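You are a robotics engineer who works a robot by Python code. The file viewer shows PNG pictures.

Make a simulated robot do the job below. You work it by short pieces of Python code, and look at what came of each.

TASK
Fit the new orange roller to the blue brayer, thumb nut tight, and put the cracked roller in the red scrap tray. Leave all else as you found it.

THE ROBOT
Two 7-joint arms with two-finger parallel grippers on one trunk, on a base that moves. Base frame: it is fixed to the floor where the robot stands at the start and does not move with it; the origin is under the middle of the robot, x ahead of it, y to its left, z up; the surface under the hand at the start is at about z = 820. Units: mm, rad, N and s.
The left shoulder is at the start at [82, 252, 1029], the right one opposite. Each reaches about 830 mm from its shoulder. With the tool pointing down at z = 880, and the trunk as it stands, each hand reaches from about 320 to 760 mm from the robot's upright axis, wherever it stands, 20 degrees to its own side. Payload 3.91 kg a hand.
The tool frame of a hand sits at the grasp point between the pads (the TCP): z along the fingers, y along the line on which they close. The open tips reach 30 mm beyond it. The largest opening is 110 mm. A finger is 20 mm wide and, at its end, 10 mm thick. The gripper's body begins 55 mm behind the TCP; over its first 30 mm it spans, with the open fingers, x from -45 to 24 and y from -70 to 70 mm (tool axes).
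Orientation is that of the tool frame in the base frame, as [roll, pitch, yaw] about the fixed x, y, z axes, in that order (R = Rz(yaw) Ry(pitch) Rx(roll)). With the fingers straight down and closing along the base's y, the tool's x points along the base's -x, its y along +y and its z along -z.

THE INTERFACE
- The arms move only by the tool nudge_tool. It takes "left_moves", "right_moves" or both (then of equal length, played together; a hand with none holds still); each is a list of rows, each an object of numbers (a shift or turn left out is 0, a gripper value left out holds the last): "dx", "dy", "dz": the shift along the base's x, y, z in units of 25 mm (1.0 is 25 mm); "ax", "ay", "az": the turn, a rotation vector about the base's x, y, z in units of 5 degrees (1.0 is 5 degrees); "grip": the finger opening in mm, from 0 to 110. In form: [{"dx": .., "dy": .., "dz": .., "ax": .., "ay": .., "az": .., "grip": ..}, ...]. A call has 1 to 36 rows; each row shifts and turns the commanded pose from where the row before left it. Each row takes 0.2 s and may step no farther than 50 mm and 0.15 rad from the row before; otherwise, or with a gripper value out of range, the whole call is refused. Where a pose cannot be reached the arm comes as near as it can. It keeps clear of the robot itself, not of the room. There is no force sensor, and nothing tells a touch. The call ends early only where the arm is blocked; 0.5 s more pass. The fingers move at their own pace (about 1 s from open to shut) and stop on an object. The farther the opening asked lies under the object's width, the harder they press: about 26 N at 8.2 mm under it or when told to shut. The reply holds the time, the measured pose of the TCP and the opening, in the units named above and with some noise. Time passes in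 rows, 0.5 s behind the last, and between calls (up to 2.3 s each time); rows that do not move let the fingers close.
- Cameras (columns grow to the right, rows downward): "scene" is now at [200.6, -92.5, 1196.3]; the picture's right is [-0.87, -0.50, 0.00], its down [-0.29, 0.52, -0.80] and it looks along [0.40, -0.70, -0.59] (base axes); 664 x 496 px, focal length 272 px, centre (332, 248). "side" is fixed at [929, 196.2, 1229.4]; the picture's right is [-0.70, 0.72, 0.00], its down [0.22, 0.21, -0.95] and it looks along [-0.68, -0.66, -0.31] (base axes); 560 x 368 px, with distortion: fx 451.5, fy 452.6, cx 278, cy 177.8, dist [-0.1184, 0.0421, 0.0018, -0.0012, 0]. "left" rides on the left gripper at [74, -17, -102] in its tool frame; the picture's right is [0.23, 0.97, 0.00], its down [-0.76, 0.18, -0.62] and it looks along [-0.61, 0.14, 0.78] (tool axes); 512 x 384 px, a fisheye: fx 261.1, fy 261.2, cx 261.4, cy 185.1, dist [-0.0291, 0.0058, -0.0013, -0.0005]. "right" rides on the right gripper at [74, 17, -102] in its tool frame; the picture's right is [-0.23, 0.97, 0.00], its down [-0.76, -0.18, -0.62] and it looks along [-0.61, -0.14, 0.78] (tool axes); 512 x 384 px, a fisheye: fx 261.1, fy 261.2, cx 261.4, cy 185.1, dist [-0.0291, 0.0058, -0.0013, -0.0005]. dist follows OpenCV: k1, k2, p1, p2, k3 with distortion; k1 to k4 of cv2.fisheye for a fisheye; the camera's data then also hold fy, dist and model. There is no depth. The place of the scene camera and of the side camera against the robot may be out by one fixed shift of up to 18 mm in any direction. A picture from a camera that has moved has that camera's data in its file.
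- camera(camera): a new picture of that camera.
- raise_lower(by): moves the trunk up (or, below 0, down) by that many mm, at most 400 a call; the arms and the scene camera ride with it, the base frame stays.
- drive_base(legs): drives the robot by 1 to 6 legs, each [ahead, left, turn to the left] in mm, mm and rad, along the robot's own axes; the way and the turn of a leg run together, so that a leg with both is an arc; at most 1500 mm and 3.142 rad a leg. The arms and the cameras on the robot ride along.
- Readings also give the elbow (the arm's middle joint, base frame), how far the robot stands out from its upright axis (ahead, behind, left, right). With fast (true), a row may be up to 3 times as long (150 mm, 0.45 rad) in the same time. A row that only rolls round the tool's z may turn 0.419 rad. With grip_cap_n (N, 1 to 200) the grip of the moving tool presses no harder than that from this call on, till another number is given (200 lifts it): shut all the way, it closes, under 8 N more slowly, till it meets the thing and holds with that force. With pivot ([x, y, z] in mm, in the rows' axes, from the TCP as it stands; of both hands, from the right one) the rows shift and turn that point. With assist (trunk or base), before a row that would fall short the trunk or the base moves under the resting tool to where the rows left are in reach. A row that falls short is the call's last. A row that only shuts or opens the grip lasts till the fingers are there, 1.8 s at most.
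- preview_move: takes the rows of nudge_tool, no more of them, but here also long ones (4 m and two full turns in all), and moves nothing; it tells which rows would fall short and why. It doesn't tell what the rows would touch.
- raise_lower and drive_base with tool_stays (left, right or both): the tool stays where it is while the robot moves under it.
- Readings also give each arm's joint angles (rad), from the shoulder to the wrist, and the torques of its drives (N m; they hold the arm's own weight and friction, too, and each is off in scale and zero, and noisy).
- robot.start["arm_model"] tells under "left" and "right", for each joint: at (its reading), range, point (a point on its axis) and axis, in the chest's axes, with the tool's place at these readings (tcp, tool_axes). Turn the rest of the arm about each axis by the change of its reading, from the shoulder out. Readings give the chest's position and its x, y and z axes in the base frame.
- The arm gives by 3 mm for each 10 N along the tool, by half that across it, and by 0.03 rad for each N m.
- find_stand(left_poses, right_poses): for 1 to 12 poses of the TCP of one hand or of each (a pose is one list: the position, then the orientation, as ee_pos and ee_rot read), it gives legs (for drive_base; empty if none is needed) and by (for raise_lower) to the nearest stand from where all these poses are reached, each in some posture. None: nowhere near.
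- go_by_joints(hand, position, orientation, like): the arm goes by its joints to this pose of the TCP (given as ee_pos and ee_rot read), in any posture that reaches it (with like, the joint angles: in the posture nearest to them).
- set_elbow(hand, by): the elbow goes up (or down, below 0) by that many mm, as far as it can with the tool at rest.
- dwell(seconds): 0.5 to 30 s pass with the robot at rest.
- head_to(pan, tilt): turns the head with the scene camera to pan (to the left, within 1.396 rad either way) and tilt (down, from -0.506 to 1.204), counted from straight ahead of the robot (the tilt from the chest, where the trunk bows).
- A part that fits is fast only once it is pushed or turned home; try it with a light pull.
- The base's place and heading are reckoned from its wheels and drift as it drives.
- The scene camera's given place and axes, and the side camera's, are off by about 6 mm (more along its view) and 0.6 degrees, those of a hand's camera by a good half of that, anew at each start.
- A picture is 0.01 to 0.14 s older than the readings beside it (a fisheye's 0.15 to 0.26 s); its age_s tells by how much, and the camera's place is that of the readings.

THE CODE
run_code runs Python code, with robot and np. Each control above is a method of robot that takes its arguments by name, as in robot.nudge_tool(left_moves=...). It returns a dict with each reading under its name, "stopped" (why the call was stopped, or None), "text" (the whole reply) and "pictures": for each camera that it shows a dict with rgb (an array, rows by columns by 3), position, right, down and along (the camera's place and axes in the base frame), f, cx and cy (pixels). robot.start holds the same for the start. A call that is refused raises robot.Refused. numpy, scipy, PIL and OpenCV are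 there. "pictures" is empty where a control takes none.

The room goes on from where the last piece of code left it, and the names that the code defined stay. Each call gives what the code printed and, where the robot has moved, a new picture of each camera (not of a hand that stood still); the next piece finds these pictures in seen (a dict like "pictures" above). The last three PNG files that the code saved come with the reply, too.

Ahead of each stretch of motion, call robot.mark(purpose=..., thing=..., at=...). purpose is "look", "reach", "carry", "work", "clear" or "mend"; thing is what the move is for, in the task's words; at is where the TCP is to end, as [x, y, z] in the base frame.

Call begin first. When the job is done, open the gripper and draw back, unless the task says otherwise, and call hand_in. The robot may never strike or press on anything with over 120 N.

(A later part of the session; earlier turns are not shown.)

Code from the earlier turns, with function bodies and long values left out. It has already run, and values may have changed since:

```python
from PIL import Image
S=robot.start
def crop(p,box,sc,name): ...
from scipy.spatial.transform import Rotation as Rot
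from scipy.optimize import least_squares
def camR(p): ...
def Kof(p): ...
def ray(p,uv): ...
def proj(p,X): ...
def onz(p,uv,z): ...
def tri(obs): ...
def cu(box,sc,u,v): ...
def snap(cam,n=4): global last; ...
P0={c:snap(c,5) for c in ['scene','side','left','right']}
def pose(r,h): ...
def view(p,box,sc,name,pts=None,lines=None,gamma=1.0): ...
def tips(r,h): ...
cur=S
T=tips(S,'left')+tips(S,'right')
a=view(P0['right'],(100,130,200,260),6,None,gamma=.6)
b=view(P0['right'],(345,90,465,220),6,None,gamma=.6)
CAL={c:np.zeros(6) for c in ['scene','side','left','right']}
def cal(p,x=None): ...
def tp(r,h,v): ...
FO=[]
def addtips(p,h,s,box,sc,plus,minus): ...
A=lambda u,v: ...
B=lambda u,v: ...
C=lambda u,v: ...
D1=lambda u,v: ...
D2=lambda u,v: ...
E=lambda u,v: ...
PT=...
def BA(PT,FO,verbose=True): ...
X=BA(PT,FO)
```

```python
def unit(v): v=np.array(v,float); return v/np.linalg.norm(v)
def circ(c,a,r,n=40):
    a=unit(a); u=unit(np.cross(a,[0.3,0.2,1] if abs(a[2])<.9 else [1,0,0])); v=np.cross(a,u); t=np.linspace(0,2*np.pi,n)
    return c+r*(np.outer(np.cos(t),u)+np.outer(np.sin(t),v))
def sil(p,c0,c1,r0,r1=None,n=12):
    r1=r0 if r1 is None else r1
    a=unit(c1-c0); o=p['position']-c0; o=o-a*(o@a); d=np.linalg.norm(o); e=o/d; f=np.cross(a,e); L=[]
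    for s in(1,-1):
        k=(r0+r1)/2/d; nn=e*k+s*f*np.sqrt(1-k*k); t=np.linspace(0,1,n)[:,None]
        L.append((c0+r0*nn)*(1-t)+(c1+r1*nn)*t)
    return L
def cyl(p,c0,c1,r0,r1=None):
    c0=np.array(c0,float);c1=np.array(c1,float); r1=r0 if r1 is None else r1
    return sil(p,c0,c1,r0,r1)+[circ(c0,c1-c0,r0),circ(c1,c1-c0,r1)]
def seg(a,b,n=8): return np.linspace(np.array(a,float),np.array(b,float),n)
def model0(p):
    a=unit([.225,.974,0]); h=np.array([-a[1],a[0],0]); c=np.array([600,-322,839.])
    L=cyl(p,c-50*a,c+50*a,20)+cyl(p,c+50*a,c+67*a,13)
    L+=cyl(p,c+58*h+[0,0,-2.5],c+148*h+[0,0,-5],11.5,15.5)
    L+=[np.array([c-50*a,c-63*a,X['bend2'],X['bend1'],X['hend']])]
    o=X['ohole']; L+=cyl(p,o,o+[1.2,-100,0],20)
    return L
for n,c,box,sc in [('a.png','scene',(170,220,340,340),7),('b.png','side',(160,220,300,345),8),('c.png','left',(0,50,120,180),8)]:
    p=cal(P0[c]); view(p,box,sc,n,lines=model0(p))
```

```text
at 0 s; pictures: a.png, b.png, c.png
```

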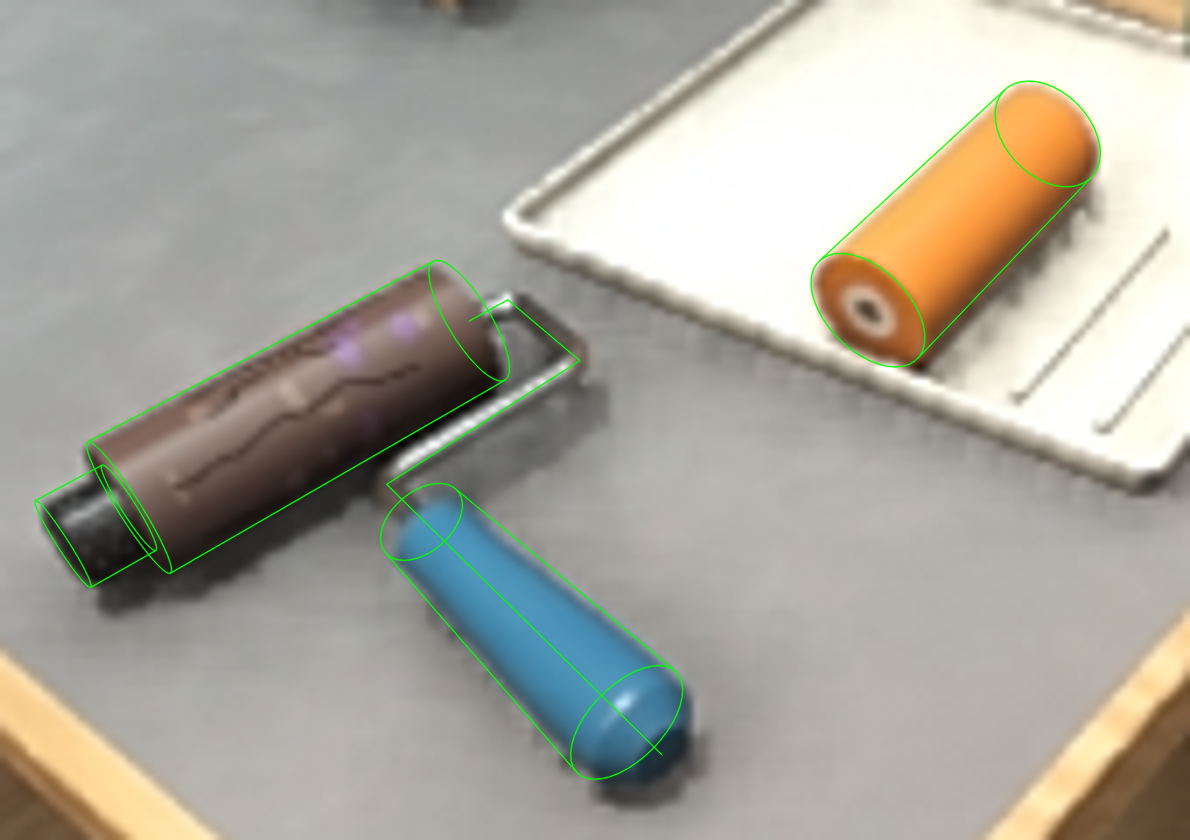

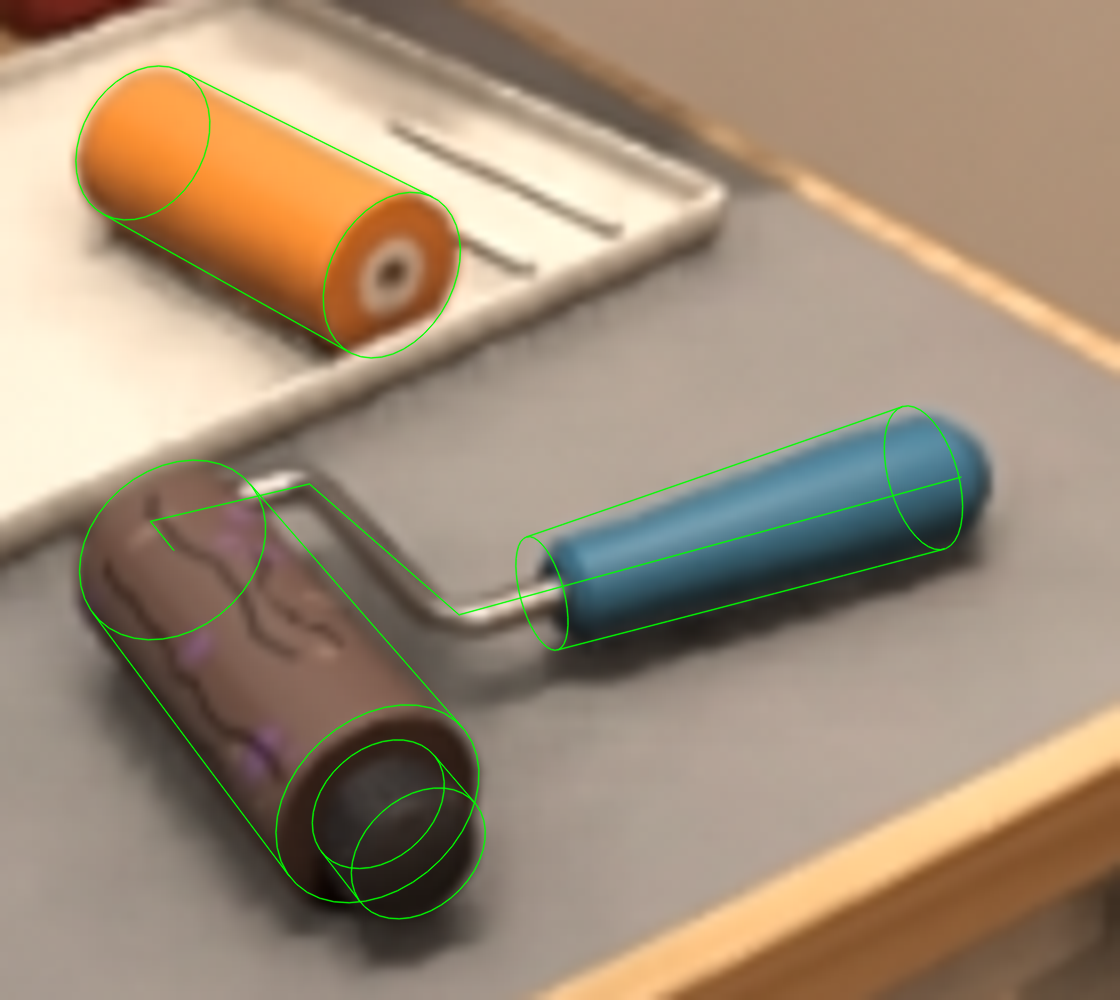

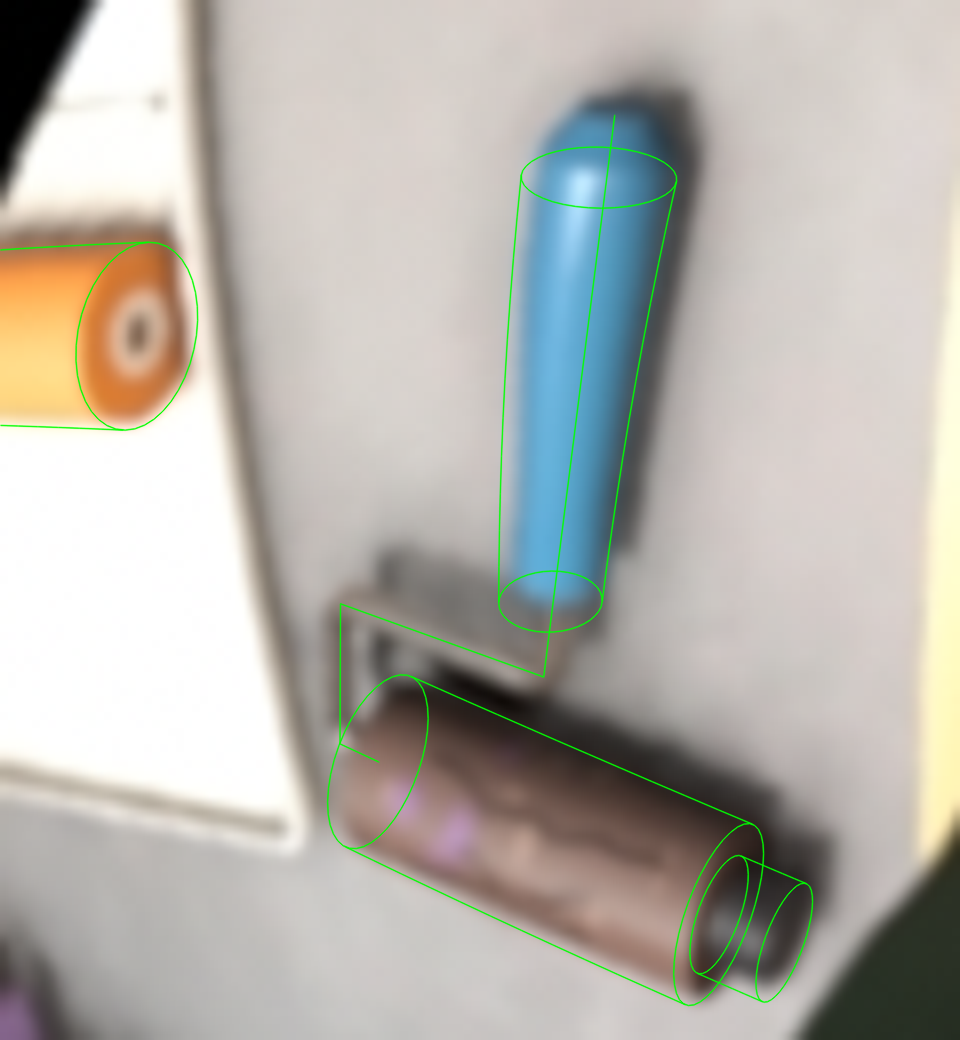

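```python
AM=S['arm_model']
def fk(h,q,ch):
    m=AM[h]; R=np.eye(3); t=np.zeros(3); pts=[]; axs=[]
    for i in range(7):
        a=np.array(m['axis'][i]); a=a/np.linalg.norm(a); p=np.array(m['point'][i])
        pts.append(R@p+t); axs.append(R@a)
        Ri=Rot.from_rotvec(a*(q[i]-m['at'][i])).as_matrix()
        t=t+R@(p-Ri@p); R=R@Ri
    cp,cR=ch
    return cp+cR@(R@np.array(m['tcp'])+t), cR@R@np.array(m['tool_axes']).T, np.array(pts)@cR.T+cp, np.array(axs)@cR.T
def chest(r): return np.array(r['chest position'],float),np.array(r['chest axes'],float).T
for h in['left','right']:
    t,R,pts,_=fk(h,S[h+'_joint angles'],chest(S)); print(t,R,pts)
def Rz(d): return Rot.from_euler('z',d,degrees=True).as_matrix()
def Rv(ax,d): return Rot.from_rotvec(unit(ax)*np.radians(d)).as_matrix()
def ik(h,t,R,ch,q0,it=60,center=0.02):
    q=np.array(q0,float); rg=np.array(AM[h]['range']); lo=rg[:,0]+.02; hi=rg[:,1]-.02
    for k in range(it):
        p,Rq,pts,axs=fk(h,q,ch)
        e=np.r_[(t-p)/300,Rot.from_matrix(R@Rq.T).as_rotvec()]
        J=np.vstack([np.cross(axs,p-pts).T/300,axs.T])
        free=np.ones(7)
        for _ in range(3):
            Jf=J*free; Ji=Jf.T@np.linalg.inv(Jf@Jf.T+1e-4*np.eye(6)); 
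            z=(q-(lo+hi)/2)/((hi-lo)/2); g=-center*(z**5*6+z*.3)*free*(k<it-10)
            dq=Ji@e+(np.eye(7)-Ji@Jf)@g
            bad=((q<=lo)&(dq<0))|((q>=hi)&(dq>0))
            if not bad.any(): break
            free[bad]=0
        dq*=min(1,.3/max(abs(dq).max(),1e-9)); q=np.clip(q+dq,lo,hi)
    p,Rq,pts,_=fk(h,q,ch)
    return q,np.linalg.norm(t-p),np.degrees(Rot.from_matrix(R@Rq.T).magnitude()),pts
def rpy(R): return Rot.from_matrix(R).as_euler('xyz').tolist()
def frame(z,y):
    z=unit(z); y=np.array(y,float); y=unit(y-z*(y@z)); return np.c_[np.cross(y,z),y,z]
Image.fromarray(P0['scene']['rgb']).resize((1328,992),Image.BICUBIC).save('a.png')
Image.fromarray(P0['side']['rgb']).resize((1120,736),Image.BICUBIC).save('b.png')
ps=cal(P0['scene']); pd=cal(P0['side'])
for n,uv,z in [('table near corner',(264,405),818),('table far corner',(20,187),818),('leg2 foot',(386,366),0),('wall foot',(345,327),0),('wall foot2',(466,392),0),('rack',(232,222),820),('rack2',(270,210),820),('rack3',(178,197),820)]: print(n,onz(ps,uv,z))
for n,uv,z in [('wall foot',(424,282),0),('wall foot',(335,322),0),('cab foot',(424,333),0),('cab foot',(470,352),0)]: print(n,onz(pd,uv,z))
```

```text
[ 430.379  -26.266 1038.832] [[-1.    -0.    -0.001]
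 [-0.     1.     0.002]
 [ 0.001  0.002 -1.   ]] [[  81.654  182.1   1028.776]
 [  81.654  252.1   1028.776]
 [ 179.993  259.625 1044.275]
 [ 409.467  249.944 1093.367]
 [ 436.301  162.486 1140.177]
 [ 430.563  -26.565 1228.853]
 [ 430.508  -26.478 1173.769]]
[ 358.49  -472.323  982.086] [[-1.    -0.001  0.   ]
 [-0.001  1.     0.001]
 [-0.     0.001 -1.   ]] [[  81.654 -181.9   1028.776]
 [  81.654 -251.9   1028.776]
 [  80.967 -351.697 1026.444]
 [ 105.827 -585.116 1035.01 ]
 [ 194.982 -567.253 1082.903]
 [ 358.426 -472.505 1172.08 ]
 [ 358.458 -472.423 1117.079]]
table near corner [ 370.514 -198.899  818.   ]
table far corner [1522.845 -317.945  818.   ]
leg2 foot [ 329.376 -807.386    0.   ]
wall foot [ 594.432 -904.062    0.   ]
wall foot2 [ -10.771 -866.868    0.   ]
rack [ 746.892 -505.402  820.   ]
rack2 [ 700.971 -604.517  820.   ]
rack3 [ 999.076 -527.446  820.   ]
wall foot [-1047.236  -682.867     0.   ]
wall foot [-459.07 -814.98    0.  ]
cab foot [-660.06  -481.999    0.   ]
cab foot [-674.184 -279.687    0.   ]
at 0 s; pictures: a.png, b.png
```

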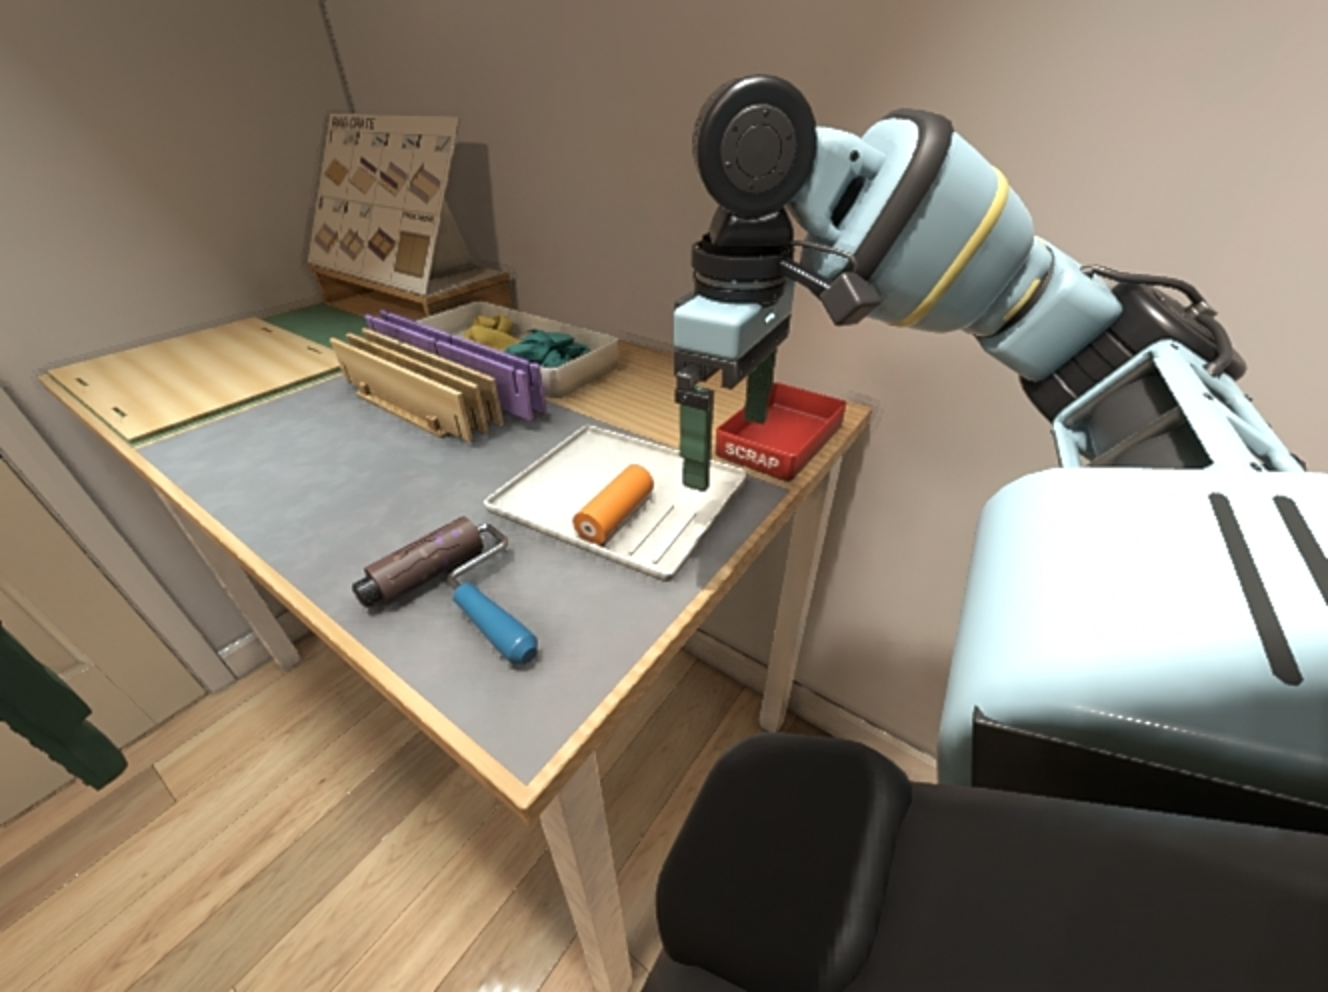

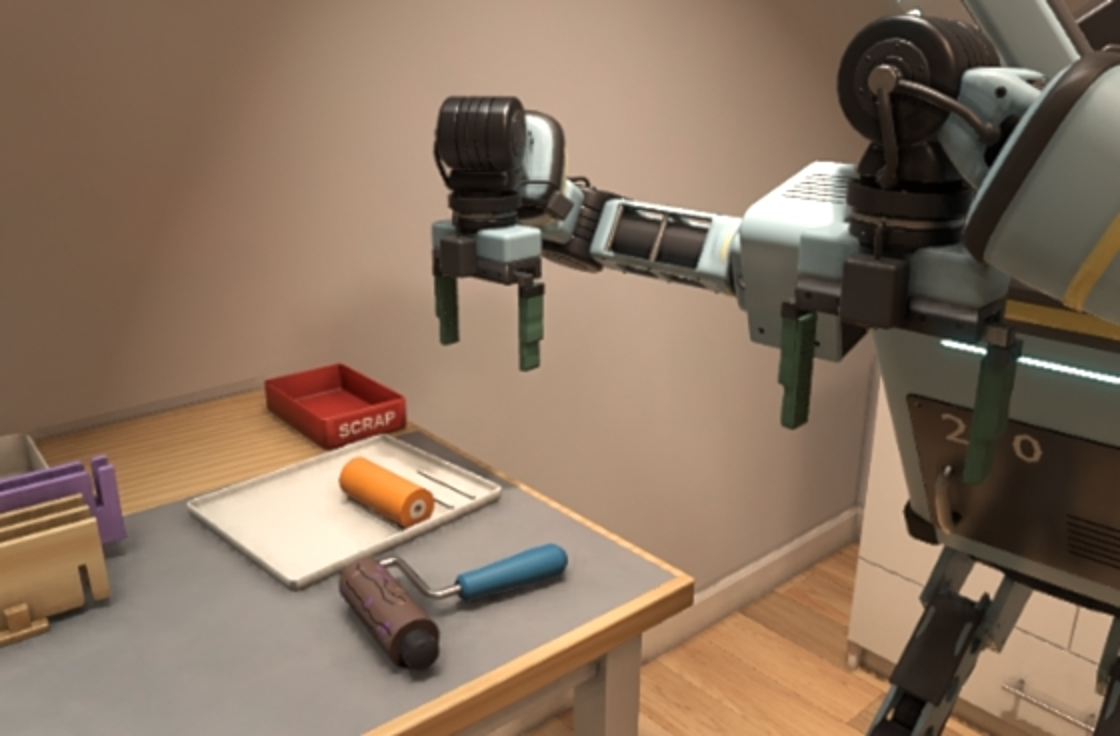

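```python
def chest_at(x,y,hd,dz,ch0=None):
    cp,cR=ch0 or chest(S); return Rz(hd)@cp+[x,y,dz], Rz(hd)@cR
def hd(d): return np.array([np.cos(np.radians(d)),np.sin(np.radians(d)),0])
UP=np.array([0,0,1.])
def plan_poses(ax,psiL,psiR,phi=30,beta=0,Hz=950):
    a=unit([.225,.974,0]); d=np.array([a[1],-a[0],0]); c=np.array([600,-322,838.])
    zt=d*np.sin(np.radians(phi))-UP*np.cos(np.radians(phi)); Rg=frame(zt,a); g=c-88*d-[0,0,3]; tg=g-zt*18
    axl=Rg.T@(c-tg)
    Rh=frame(hd(psiL),UP); th=np.r_[ax,Hz]-Rh@axl
    L=[(tg,Rg),(th,Rh)]
    zr=hd(psiR)*np.cos(np.radians(beta))-UP*np.sin(np.radians(beta)); Rr=frame(zr,hd(psiR+90))
    C=np.r_[ax,Hz]; Rd=frame(-UP,[0,1,0])
    Rn=Rv([1,0,0],-beta)@Rz(90)@Rd
    Rr_=[(C+[0,0,85],Rd),(np.array([430,-400,855.]),Rd),(C-zr*12,Rr),(C-zr*12+[0,0,125],Rr),(np.array([390,-720,860.]),Rz(-6)@Rn),(np.array([489,-479,856.]),Rn)]
    return L,Rr_
def chain(h,poses,ch,q,n=6):
    out=[]; t0,R0,_,_=fk(h,q,ch)
    for t,R in poses:
        rv=Rot.from_matrix(R@R0.T).as_rotvec(); m6=9
        for s in np.linspace(0,1,n+1)[1:]:
            q,e,ea,pts=ik(h,t0+(t-t0)*s,Rot.from_rotvec(rv*s).as_matrix()@R0,ch,q,it=18); m6=min(m6,abs(q[5]))
        t0,R0=t,R; out.append((q.copy(),e,ea,pts[3],m6)); print(h[0],t.round(0),q.round(2),round(e,1),round(ea,1),'elbow',pts[3].round(0),'min|q6|',round(m6,2))
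    return out
for st,ax,pl,pr in [((0,-100,-20,150),(500,-340),-10,20),((0,-120,-15,150),(520,-320),0,25)]:
    print(st,ax,pl,pr); ch=chest_at(*st); L,Rr=plan_poses(ax,pl,pr)
    chain('left',L,ch,S['left_joint angles']); chain('right',Rr,ch,S['right_joint angles'])
```

```text
(0, -100, -20, 150) (500, -340) -10 20
l [ 505. -300.  851.] [ 1.91  0.14 -1.77  1.6   0.78 -1.42  1.74] 0.0 0.0 elbow [ 471.   15. 1089.] min|q6| 1.42
l [ 455. -253.  950.] [ 2.38 -0.38 -2.52  1.93  0.64 -1.99  1.23] 4.5 0.9 elbow [ 397. -126. 1220.] min|q6| 1.6
r [ 500 -340 1035] [-0.71  2.55  1.35  1.59  1.78 -1.44  0.99] 118.6 21.9 elbow [ 201. -614. 1249.] min|q6| 1.28
r [ 430. -400.  855.] [-1.13  2.55  1.38  1.77  1.38 -1.31  0.86] 9.9 1.1 elbow [ 205. -616. 1128.] min|q6| 1.31
r [ 489. -344.  950.] [-1.09  2.5   0.93  2.01 -0.91 -0.97  2.3 ] 0.0 0.0 elbow [ 189. -629. 1130.] min|q6| 0.77
r [ 489. -344. 1075.] [-0.81  2.4   1.02  2.22 -0.57 -0.87  2.14] 0.0 0.0 elbow [ 165. -648. 1206.] min|q6| 0.87
r [ 390. -720.  860.] [-0.65  2.4   0.48  1.28 -0.96  0.87  1.5 ] 0.0 0.0 elbow [ 152. -652. 1234.] min|q6| 0.02
r [ 489. -479.  856.] [-1.13  2.55  1.42  1.47 -1.68  1.3   2.12] 12.2 1.4 elbow [ 206. -616. 1129.] min|q6| 0.87
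(0, -120, -15, 150) (520, -320) 0 25
l [ 505. -300.  851.] [ 1.9   0.09 -1.77  1.58  0.77 -1.39  1.68] 0.0 0.0 elbow [ 454.   19. 1087.] min|q6| 1.39
l [ 461. -242.  950.] [ 2.37 -0.38 -2.47  1.87  0.71 -1.99  1.18] 11.9 2.4 elbow [ 398. -112. 1216.] min|q6| 1.59
r [ 520 -320 1035] [-0.7   2.55  1.35  1.58  1.78 -1.44  1.06] 116.0 21.4 elbow [ 245. -615. 1251.] min|q6| 1.28
r [ 430. -400.  855.] [-0.96  2.55  1.14  1.83  1.47 -1.16  0.99] 0.0 0.0 elbow [ 252. -618. 1171.] min|q6| 1.16
r [ 509. -325.  950.] [-1.08  2.49  0.93  2.   -0.92 -0.96  2.31] 0.0 0.0 elbow [ 232. -633. 1131.] min|q6| 0.78
r [ 509. -325. 1075.] [-0.81  2.39  1.01  2.22 -0.58 -0.86  2.15] 0.0 0.0 elbow [ 210. -654. 1207.] min|q6| 0.86
r [ 390. -720.  860.] [-0.51  2.32  0.3   1.44 -0.96  0.77  1.57] 0.0 0.0 elbow [ 167. -671. 1258.] min|q6| 0.0
r [ 489. -479.  856.] [-0.9   2.55  1.05  1.54 -1.49  1.1   2.21] 0.0 0.0 elbow [ 251. -619. 1184.] min|q6| 0.77
at 0 s; pictures: none, as the robot has not moved
```

```python
ID=(np.zeros(3),np.eye(3))
Z0={h:fk(h,np.zeros(7),ID) for h in['left','right']}
for h in Z0: print(Z0[h])
def rod(a,t):
    K=np.array([[0,-a[2],a[1]],[a[2],0,-a[0]],[-a[1],a[0],0]]); return np.eye(3)+np.sin(t)*K+(1-np.cos(t))*K@K
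def ang(a,u,v):
    u=u-a*(u@a); v=v-a*(v@a); return np.arctan2(a@np.cross(u,v),u@v)
def dec3(a1,a2,a3,R):
    v=R@a3; c=a1@a2; al=(a1@v-c*(a2@a3))/(1-c*c); be=(a2@a3-c*(a1@v))/(1-c*c); n=np.cross(a1,a2)
    g2=(1-al*al-be*be-2*al*be*c)/(n@n); out=[]
    if g2<0: return out
    for s in(1,-1):
        z=al*a1+be*a2+s*np.sqrt(g2)*n; t2=ang(a2,a3,z); t1=ang(a1,z,v)
        R3=(rod(a1,t1)@rod(a2,t2)).T@R; p=unit(np.cross(a3,[.3,.5,.8])); out.append([t1,t2,ang(a3,p,R3@p)])
    return out
def aik(h,t,R,ch,sw):
    t0,R0,pts,axs=Z0[h]; t=ch[1].T@(t-ch[0]); R=ch[1].T@R; up=ch[1].T@UP
    s=pts[1]; e=pts[3]; w0=pts[5]; w=t+R@(R0.T@(w0-t0)); D=np.linalg.norm(w-s)
    g=np.linspace(.45,2.6,44); ds=[np.linalg.norm(e+rod(axs[3],x)@(w0-e)-s) for x in g]
    if D>ds[0] or D<ds[-1]: return []
    q4=np.interp(-D,-np.array(ds),g); R4=rod(axs[3],q4); w1=e+R4@(w0-e)
    def fr(a,b): a=unit(a); b=unit(b-a*(a@b)); return np.c_[a,b,np.cross(a,b)]
    n=unit(w-s); dn=unit(-up+n*(up@n)); side=np.cross(n,dn)*(1 if h=='left' else -1)*-1
    side=side if (side[1]>0)==(h=='left') else -side
    res=[]
    for x in np.atleast_1d(sw):
        Rs=fr(n,dn*np.cos(np.radians(x))+side*np.sin(np.radians(x)))@fr(w1-s,e-s).T
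        for a in dec3(*axs[:3],Rs):
            for b in dec3(*axs[4:],(Rs@R4).T@R@R0.T):
                q=np.r_[a,q4,b]; rg=np.array(AM[h]['range']); m=np.minimum(q-rg[:,0],rg[:,1]-q).min()
                res.append((x,q,m,ch[0]+ch[1]@(s+Rs@(e-s))))
    return res
def show(h,t,R,ch,sws=(20,45,70,95,120)):
    print(h,np.round(t))
    for x,q,m,e in aik(h,t,R,ch,sws):
        if m>0 and q[1]<1.57: print('   ',x,q.round(2),round(m,2),e.round(0))
ch=chest_at(0,-100,-20,150); L,Rr=plan_poses((500,-340),-10,20)
for t,R in L: show('left',t,R,ch)
for t,R in Rr: show('right',t,R,ch)
```

```text
(array([  19.966,  252.204, -829.954]), array([[-1.,  0.,  0.],
       [ 0.,  1.,  0.],
       [-0.,  0., -1.]]), array([[  20.   ,  182.   ,    0.   ],
       [  20.   ,  252.   ,    0.   ],
       [  19.994,  252.045,  -99.835],
       [  50.051,  252.063, -332.766],
       [  20.022,  252.119, -431.043],
       [  19.983,  252.199, -639.936],
       [  19.987,  252.19 , -695.019]]), array([[ 0., -1.,  0.],
       [ 1.,  0., -0.],
       [ 0., -0.,  1.],
       [-0., -1., -0.],
       [ 0., -0.,  1.],
       [-0., -1., -0.],
       [-0., -0.,  1.]]))
(array([  20.007, -252.082, -829.99 ]), array([[-1.,  0.,  0.],
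       [ 0.,  1., -0.],
       [-0., -0., -1.]]), array([[  20.   , -182.   ,    0.   ],
       [  20.   , -252.   ,    0.   ],
       [  19.983, -252.044,  -99.827],
       [  49.972, -252.049, -332.8  ],
       [  19.973, -252.002, -431.091],
       [  19.992, -252.049, -639.999],
       [  20.022, -252.036, -694.999]]), array([[ 0., -1.,  0.],
       [-1.,  0.,  0.],
       [-0., -0., -1.],
       [ 0., -1.,  0.],
       [ 0., -0., -1.],
       [-0., -1.,  0.],
       [ 0., -0., -1.]]))
left [ 505. -300.  851.]
    20 [ 1.14 -0.09 -0.82  1.6  -0.09 -1.73  0.92] 0.28 [321.  -5. 907.]
    45 [ 1.39  0.08 -1.14  1.6   0.25 -1.7   1.24] 0.31 [393.  23. 953.]
    70 [ 1.68  0.15 -1.49  1.6   0.56 -1.57  1.54] 0.44 [ 448.   28. 1024.]
    70 [ 1.68  0.15 -1.49  1.6  -2.58  1.57 -1.6 ] 0.29 [ 448.   28. 1024.]
    95 [ 1.98  0.12 -1.85  1.6   0.83 -1.36  1.79] 0.53 [ 474.    9. 1108.]
    95 [ 1.98  0.12 -1.85  1.6  -2.31  1.36 -1.35] 0.53 [ 474.    9. 1108.]
    120 [ 2.25 -0.01 -2.18  1.6   1.06 -1.1   1.99] 0.38 [ 467.  -30. 1189.]
    120 [ 2.25 -0.01 -2.18  1.6  -2.08  1.1  -1.15] 0.38 [ 467.  -30. 1189.]
left [ 455. -253.  950.]
    20 [ 0.87  0.09 -1.13  1.93 -1.2  -1.42 -0.39] 0.49 [262.  75. 861.]
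    20 [ 0.87  0.09 -1.13  1.93  1.95  1.42  2.75] 0.25 [262.  75. 861.]
    45 [ 1.21  0.19 -1.45  1.93 -0.96 -1.75 -0.21] 0.26 [357.  73. 909.]
    45 [ 1.21  0.19 -1.45  1.93  2.18  1.75  2.93] 0.08 [357.  73. 909.]
right [ 500 -340 1035]
    70 [ 2.01  0.27 -1.2   1.49  1.38 -1.88  0.81] 0.13 [ 276. -533. 1137.]
    70 [ 2.01  0.27 -1.2   1.49 -1.76  1.88 -2.33] 0.13 [ 276. -533. 1137.]
    95 [ 2.3   0.31 -1.62  1.49  1.7  -1.57  0.82] 0.43 [ 269. -545. 1220.]
    95 [ 2.3   0.31 -1.62  1.49 -1.45  1.57 -2.32] 0.43 [ 269. -545. 1220.]
    120 [ 2.58  0.24 -2.03  1.49  2.02 -1.28  0.73] 0.38 [ 261. -520. 1300.]
    120 [ 2.58  0.24 -2.03  1.49 -1.12  1.28 -2.41] 0.38 [ 261. -520. 1300.]
right [ 430. -400.  855.]
    45 [ 1.32  0.38 -0.83  1.73  0.81 -1.93  0.56] 0.07 [ 169. -538.  955.]
    45 [ 1.32  0.38 -0.83  1.73 -2.33  1.93 -2.58] 0.07 [ 169. -538.  955.]
    70 [ 1.63  0.54 -1.27  1.73  1.12 -1.65  0.76] 0.36 [ 188. -592. 1033.]
    70 [ 1.63  0.54 -1.27  1.73 -2.02  1.65 -2.38] 0.36 [ 188. -592. 1033.]
    95 [ 2.01  0.56 -1.76  1.73  1.39 -1.32  0.86] 0.68 [ 215. -606. 1125.]
    95 [ 2.01  0.56 -1.76  1.73 -1.76  1.32 -2.28] 0.68 [ 215. -606. 1125.]
    120 [ 2.34  0.42 -2.22  1.73  1.65 -0.98  0.88] 0.35 [ 244. -579. 1214.]
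    120 [ 2.34  0.42 -2.22  1.73 -1.49  0.98 -2.26] 0.35 [ 244. -579. 1214.]
right [ 489. -344.  950.]
    20 [ 0.69  0.27 -0.43  2.    0.7  -0.42 -0.36] 0.51 [  19. -456.  859.]
    20 [ 0.69  0.27 -0.43  2.   -2.44  0.42  2.78] 0.22 [  19. -456.  859.]
    45 [ 0.91  0.56 -0.77  2.   -0.1  -0.29  0.71] 0.51 [  40. -552.  907.]
    70 [ 1.29  0.75 -1.26  2.   -0.78 -0.47  1.66] 0.51 [  85. -618.  982.]
    70 [ 1.29  0.75 -1.26  2.    2.36  0.47 -1.48] 0.5 [  85. -618.  982.]
    95 [ 1.77  0.75 -1.86  2.   -0.92 -0.76  2.09] 0.51 [ 145. -640. 1070.]
    95 [ 1.77  0.75 -1.86  2.    2.22  0.76 -1.05] 0.51 [ 145. -640. 1070.]
    120 [ 2.16  0.57 -2.35  2.   -0.88 -1.06  2.39] 0.21 [ 209. -616. 1156.]
    120 [ 2.16  0.57 -2.35  2.    2.26  1.06 -0.75] 0.21 [ 209. -616. 1156.]
right [ 489. -344. 1075.]
    20 [ 0.9   0.24 -0.39  2.22  0.51 -0.79 -0.02] 0.29 [  83. -471.  876.]
    45 [ 1.11  0.57 -0.7   2.22  0.24 -0.64  0.55] 0.29 [  88. -573.  936.]
    70 [ 1.5   0.79 -1.17  2.22 -0.16 -0.62  1.25] 0.29 [ 110. -640. 1031.]
    95 [ 2.04  0.83 -1.79  2.22 -0.47 -0.75  1.86] 0.29 [ 143. -660. 1142.]
    95 [ 2.04  0.83 -1.79  2.22  2.67  0.75 -1.28] 0.19 [ 143. -660. 1142.]
    120 [ 2.49  0.65 -2.32  2.22 -0.61 -0.96  2.32] 0.24 [ 182. -629. 1249.]
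    120 [ 2.49  0.65 -2.32  2.22  2.53  0.96 -0.82] 0.24 [ 182. -629. 1249.]
right [ 390. -720.  860.]
    20 [ 1.25  0.44  0.01  1.28  0.37 -1.96 -1.96] 0.05 [ 136. -570.  959.]
    20 [ 1.25  0.44  0.01  1.28 -2.77  1.96  1.18] 0.05 [ 136. -570.  959.]
    45 [ 1.3   0.69 -0.37  1.28  0.79 -1.81 -1.73] 0.19 [ 102. -621.  997.]
    45 [ 1.3   0.69 -0.37  1.28 -2.35  1.81  1.42] 0.19 [ 102. -621.  997.]
    70 [ 1.51  0.89 -0.88  1.28  1.15 -1.59 -1.57] 0.41 [  87. -660. 1056.]
    70 [ 1.51  0.89 -0.88  1.28 -1.99  1.59  1.57] 0.41 [  87. -660. 1056.]
    95 [ 1.91  0.98 -1.56  1.28  1.49 -1.33 -1.51] 0.67 [  94. -678. 1125.]
    95 [ 1.91  0.98 -1.56  1.28 -1.65  1.33  1.63] 0.68 [  94. -678. 1125.]
    120 [ 2.31  0.89 -2.24  1.28  1.85 -1.07 -1.54] 0.32 [ 120. -672. 1192.]
    120 [ 2.31  0.89 -2.24  1.28 -1.3   1.07  1.61] 0.32 [ 120. -672. 1192.]
right [ 489. -479.  856.]
    20 [ 1.29  0.14 -0.38  1.4   0.37 -2.   -1.54] 0.0 [ 198. -476.  942.]
    20 [ 1.29  0.14 -0.38  1.4  -2.77  2.    1.6 ] 0.0 [ 198. -476.  942.]
    45 [ 1.44  0.36 -0.76  1.4   0.79 -1.84 -1.28] 0.16 [ 194. -544.  983.]
    45 [ 1.44  0.36 -0.76  1.4  -2.35  1.84  1.86] 0.16 [ 194. -544.  983.]
    70 [ 1.69  0.51 -1.21  1.4   1.14 -1.61 -1.12] 0.4 [ 201. -589. 1048.]
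    70 [ 1.69  0.51 -1.21  1.4  -2.    1.6   2.02] 0.4 [ 201. -589. 1048.]
    95 [ 2.    0.54 -1.71  1.4   1.46 -1.33 -1.04] 0.68 [ 218. -604. 1124.]
    95 [ 2.    0.54 -1.71  1.4  -1.68  1.32  2.1 ] 0.68 [ 218. -604. 1124.]
    120 [ 2.28  0.44 -2.19  1.4   1.8  -1.04 -1.06] 0.38 [ 241. -585. 1197.]
    120 [ 2.28  0.44 -2.19  1.4  -1.35  1.04  2.08] 0.38 [ 241. -585. 1197.]
at 0 s; pictures: none, as the robot has not moved
```

```python
def upd(r):
    global cur
    cur={k:v for k,v in r.items() if k not in('pictures','text')}
    if r.get('stopped'): print('STOPPED:',r['stopped'])
    return r
def status():
    for h in['left','right']:
        t,R=pose(cur,h); print(h,t,'z',R[:,2],'y',R[:,1],'grip',cur[h+'_grip_width'],'\n   q',np.array(cur[h+'_joint angles']),'elbow',cur[h+'_elbow'],'tq',np.array(cur[h+'_joint torques']))
def snap(cam,n=4):
    ps=[robot.camera(camera=cam)['pictures'][cam] for _ in range(n)]
    p=dict(ps[-1]); p['rgb']=np.clip(np.mean([q['rgb'].astype(float) for q in ps],0)+.5,0,255).astype(np.uint8)
    for k in ['position','right','down','along']: p[k]=np.mean([q[k] for q in ps],0)
    p['read']=dict(cur); p['cam']=cam
    return p
robot.mark(purpose='reach',thing='blue brayer handle',at=[505,-300,851])
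r=upd(robot.raise_lower(by=180,tool_stays='left')); print(r['text'])
```

```text
time_s: 3.4
left_ee_pos: [431.7, -28.0, 1039.2]
left_ee_rot: [3.141, -0.002, -3.138]
left_grip_width: 109.7
left_joint angles: [1.798, 0.155, -1.447, 1.627, 1.506, -1.688, 1.466]
left_joint torques: [17.49, -0.1, 7.92, 2.12, 0.39, -0.16, 0.12]
left_elbow: [369.7, 274.8, 1195.7]
right_ee_pos: [360.0, -471.3, 1161.9]
right_ee_rot: [3.139, 0.001, -3.141]
right_grip_width: 109.9
right_joint angles: [0.251, 1.834, 0.274, 1.93, 1.902, -1.679, 0.421]
right_joint torques: [8.52, 14.65, 7.31, -0.97, -0.1, -0.08, 0.07]
right_elbow: [69.8, -573.5, 1308.3]
trunk travel left (down, up): [-470.0, 44.0]
robot x, y, heading: [1.1, -1.6, 0.001]
stands out: [479.0, 280.0, 332.0, 644.0]
chest position: [17.4, 0.4, 1220.6]
chest axes: [[0.9553, 0.0, -0.2956], [0.0, 1.0, 0.0], [0.2956, 0.0, 0.9553]]
head pan, tilt: [-1.052, 0.637]
at 3 s; pictures: scene, right, side
```

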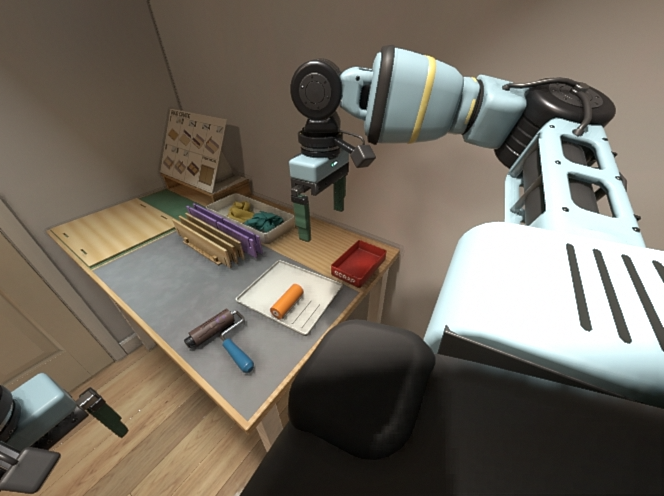

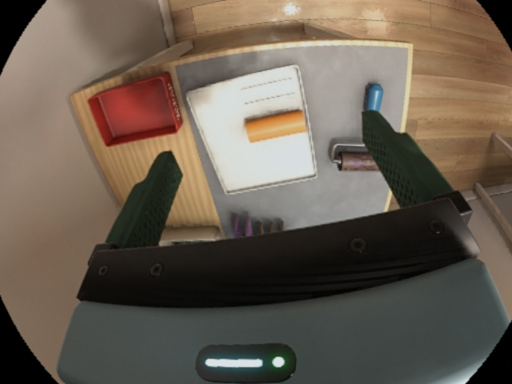

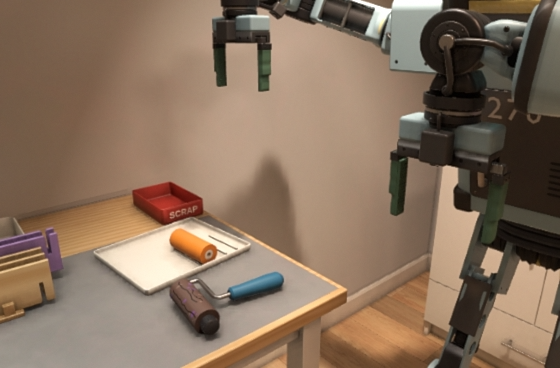

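```python
P1={c:snap(c,4) for c in ['scene','side','right']}
def show(h,t,R,ch,sws=(20,45,70,95)):
    print(h,np.round(t))
    for x,q,m,e in aik(h,t,R,ch,sws):
        if m>0 and q[1]<1.57 and q[5]<0: print('   ',x,q.round(2),round(m,2),e.round(0))
ch=chest_at(10,-130,-18,0,chest(cur)); L,Rr=plan_poses((500,-310),-45,20,beta=15,Hz=950)
Rr[1]=(np.array([565,-480,855.]),Rr[1][1])
for t,R in L: show('left',t,R,ch)
for t,R in Rr: show('right',t,R,ch)
p=cal(P1['right']); view(p,(60,30,420,200),4,'a.png',pts=np.array(list(X.values())),lines=model0(p));
```

```text
left [ 505. -300.  851.]
    20 [ 0.84 -0.09 -0.79  1.46 -0.08 -1.57  0.87] 0.32 [286.  -7. 943.]
    45 [ 1.07  0.08 -1.13  1.46  0.24 -1.55  1.17] 0.46 [352.  22. 984.]
    70 [ 1.34  0.15 -1.49  1.46  0.53 -1.43  1.45] 0.55 [ 404.   28. 1048.]
    95 [ 1.62  0.12 -1.87  1.46  0.79 -1.25  1.7 ] 0.52 [ 432.    9. 1124.]
left [ 513. -213.  950.]
    20 [ 0.35  0.27 -0.52  1.95 -0.17 -0.31 -1.15] 0.56 [188. 157. 892.]
    45 [ 0.6   0.54 -0.88  1.95 -0.76 -0.49 -0.27] 0.56 [270. 210. 936.]
    70 [ 0.98  0.69 -1.37  1.95 -0.88 -0.77  0.16] 0.56 [ 351.  224. 1005.]
    95 [ 1.43  0.66 -1.92  1.95 -0.84 -1.06  0.47] 0.56 [ 415.  196. 1086.]
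right [ 500 -310 1035]
    70 [ 1.68  0.16 -1.24  1.35  1.31 -1.81  0.81] 0.2 [ 271. -507. 1160.]
    95 [ 1.94  0.2  -1.64  1.35  1.65 -1.53  0.83] 0.48 [ 271. -517. 1235.]
right [ 565. -480.  855.]
    20 [ 1.33 -0.03 -0.41  0.59  0.34 -1.59 -0.06] 0.37 [ 259. -452. 1068.]
    45 [ 1.4   0.07 -0.83  0.59  0.75 -1.52  0.05] 0.47 [ 259. -476. 1082.]
    70 [ 1.51  0.13 -1.26  0.59  1.16 -1.41  0.13] 0.53 [ 262. -491. 1105.]
    95 [ 1.63  0.14 -1.7   0.59  1.57 -1.28  0.16] 0.54 [ 269. -496. 1132.]
right [ 489. -314.  953.]
    20 [ 0.51  0.22 -0.55  1.95  0.34 -0.69 -0.01] 0.56 [  39. -464.  899.]
    45 [ 0.76  0.48 -0.9   1.95  0.08 -0.61  0.59] 0.56 [  70. -554.  949.]
    70 [ 1.13  0.63 -1.36  1.95 -0.22 -0.64  1.23] 0.56 [ 118. -611. 1026.]
    95 [ 1.55  0.61 -1.88  1.95 -0.42 -0.76  1.79] 0.56 [ 173. -625. 1117.]
right [ 489. -314. 1078.]
    20 [ 0.72  0.17 -0.5   2.14  0.36 -1.08  0.1 ] 0.37 [ 104. -470.  923.]
    45 [ 0.95  0.46 -0.81  2.14  0.31 -0.94  0.54] 0.37 [ 120. -567.  983.]
    70 [ 1.33  0.66 -1.25  2.14  0.19 -0.84  1.03] 0.37 [ 145. -628. 1077.]
    95 [ 1.8   0.68 -1.78  2.14  0.   -0.8   1.57] 0.37 [ 172. -643. 1188.]
right [ 390. -720.  860.]
    20 [ 0.89  0.37 -0.05  1.31  0.09 -1.82 -1.91] 0.19 [ 119. -554.  973.]
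    45 [ 0.96  0.61 -0.44  1.31  0.49 -1.74 -1.64] 0.27 [  94. -612. 1010.]
    70 [ 1.17  0.81 -0.93  1.31  0.84 -1.57 -1.42] 0.44 [  88. -656. 1069.]
    95 [ 1.54  0.89 -1.57  1.31  1.17 -1.34 -1.28] 0.67 [ 102. -677. 1138.]
right [ 489. -479.  856.]
    20 [ 1.    0.06 -0.46  1.26  0.07 -1.89 -1.53] 0.12 [ 188. -458.  976.]
    45 [ 1.15  0.25 -0.85  1.26  0.49 -1.82 -1.26] 0.19 [ 195. -518. 1013.]
    70 [ 1.37  0.37 -1.28  1.26  0.88 -1.65 -1.06] 0.36 [ 210. -558. 1069.]
    95 [ 1.64  0.39 -1.74  1.26  1.22 -1.42 -0.92] 0.59 [ 231. -569. 1136.]
at 3 s; pictures: a.png
```

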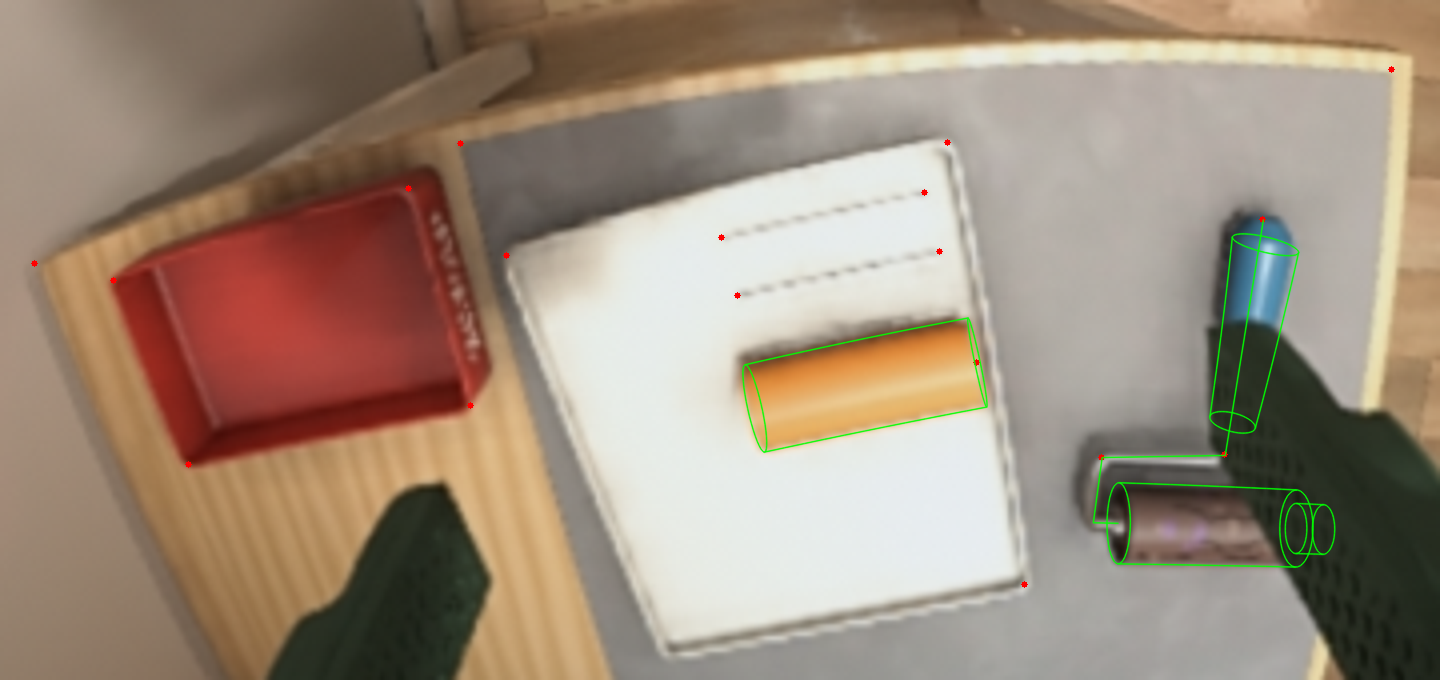

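```python
robot.mark(purpose='reach',thing='blue brayer handle',at=[447,-276,1039])
r=upd(robot.drive_base(legs=[[55,-122,-0.28]]))
r=upd(robot.head_to(pan=-0.3,tilt=0.7)); print(r['text'])
P2={c:snap(c,4) for c in ['scene','side','right','left']}
for n,c,box,sc in [('a.png','scene',(150,100,550,400),3),('b.png','left',(100,0,420,240),4),('c.png','side',(120,0,560,368),3)]:
    p=cal(P2[c]); view(p,box,sc,n,pts=np.array(list(X.values())),lines=model0(p)+tips(cur,'left'))
```

```text
time_s: 7.0
left_ee_pos: [445.1, -273.1, 1039.1]
left_ee_rot: [-3.141, 0.001, 2.866]
left_grip_width: 109.7
left_joint angles: [1.799, 0.155, -1.445, 1.628, 1.506, -1.689, 1.466]
left_joint torques: [17.21, -0.67, 7.22, 1.28, 0.18, -0.13, 0.15]
left_elbow: [466.6, 34.8, 1193.3]
right_ee_pos: [254.6, -681.6, 1162.2]
right_ee_rot: [3.137, 0.003, 2.866]
right_grip_width: 109.9
right_joint angles: [0.255, 1.834, 0.274, 1.932, 1.901, -1.681, 0.421]
right_joint torques: [8.21, 15.2, 7.11, -1.28, -0.05, -0.01, 0.03]
right_elbow: [-52.1, -699.0, 1307.4]
trunk travel left (down, up): [-470.0, 44.0]
robot x, y, heading: [33.6, -129.1, -0.281]
stands out: [479.0, 280.0, 332.0, 644.0]
chest position: [53.0, -134.3, 1221.4]
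chest axes: [[0.919, -0.261, -0.2954], [0.2732, 0.962, 0.0], [0.2841, -0.0807, 0.9554]]
head pan, tilt: [-0.3, 0.7]
at 7 s; pictures: scene, right, left, side, a.png, b.png, c.png
```

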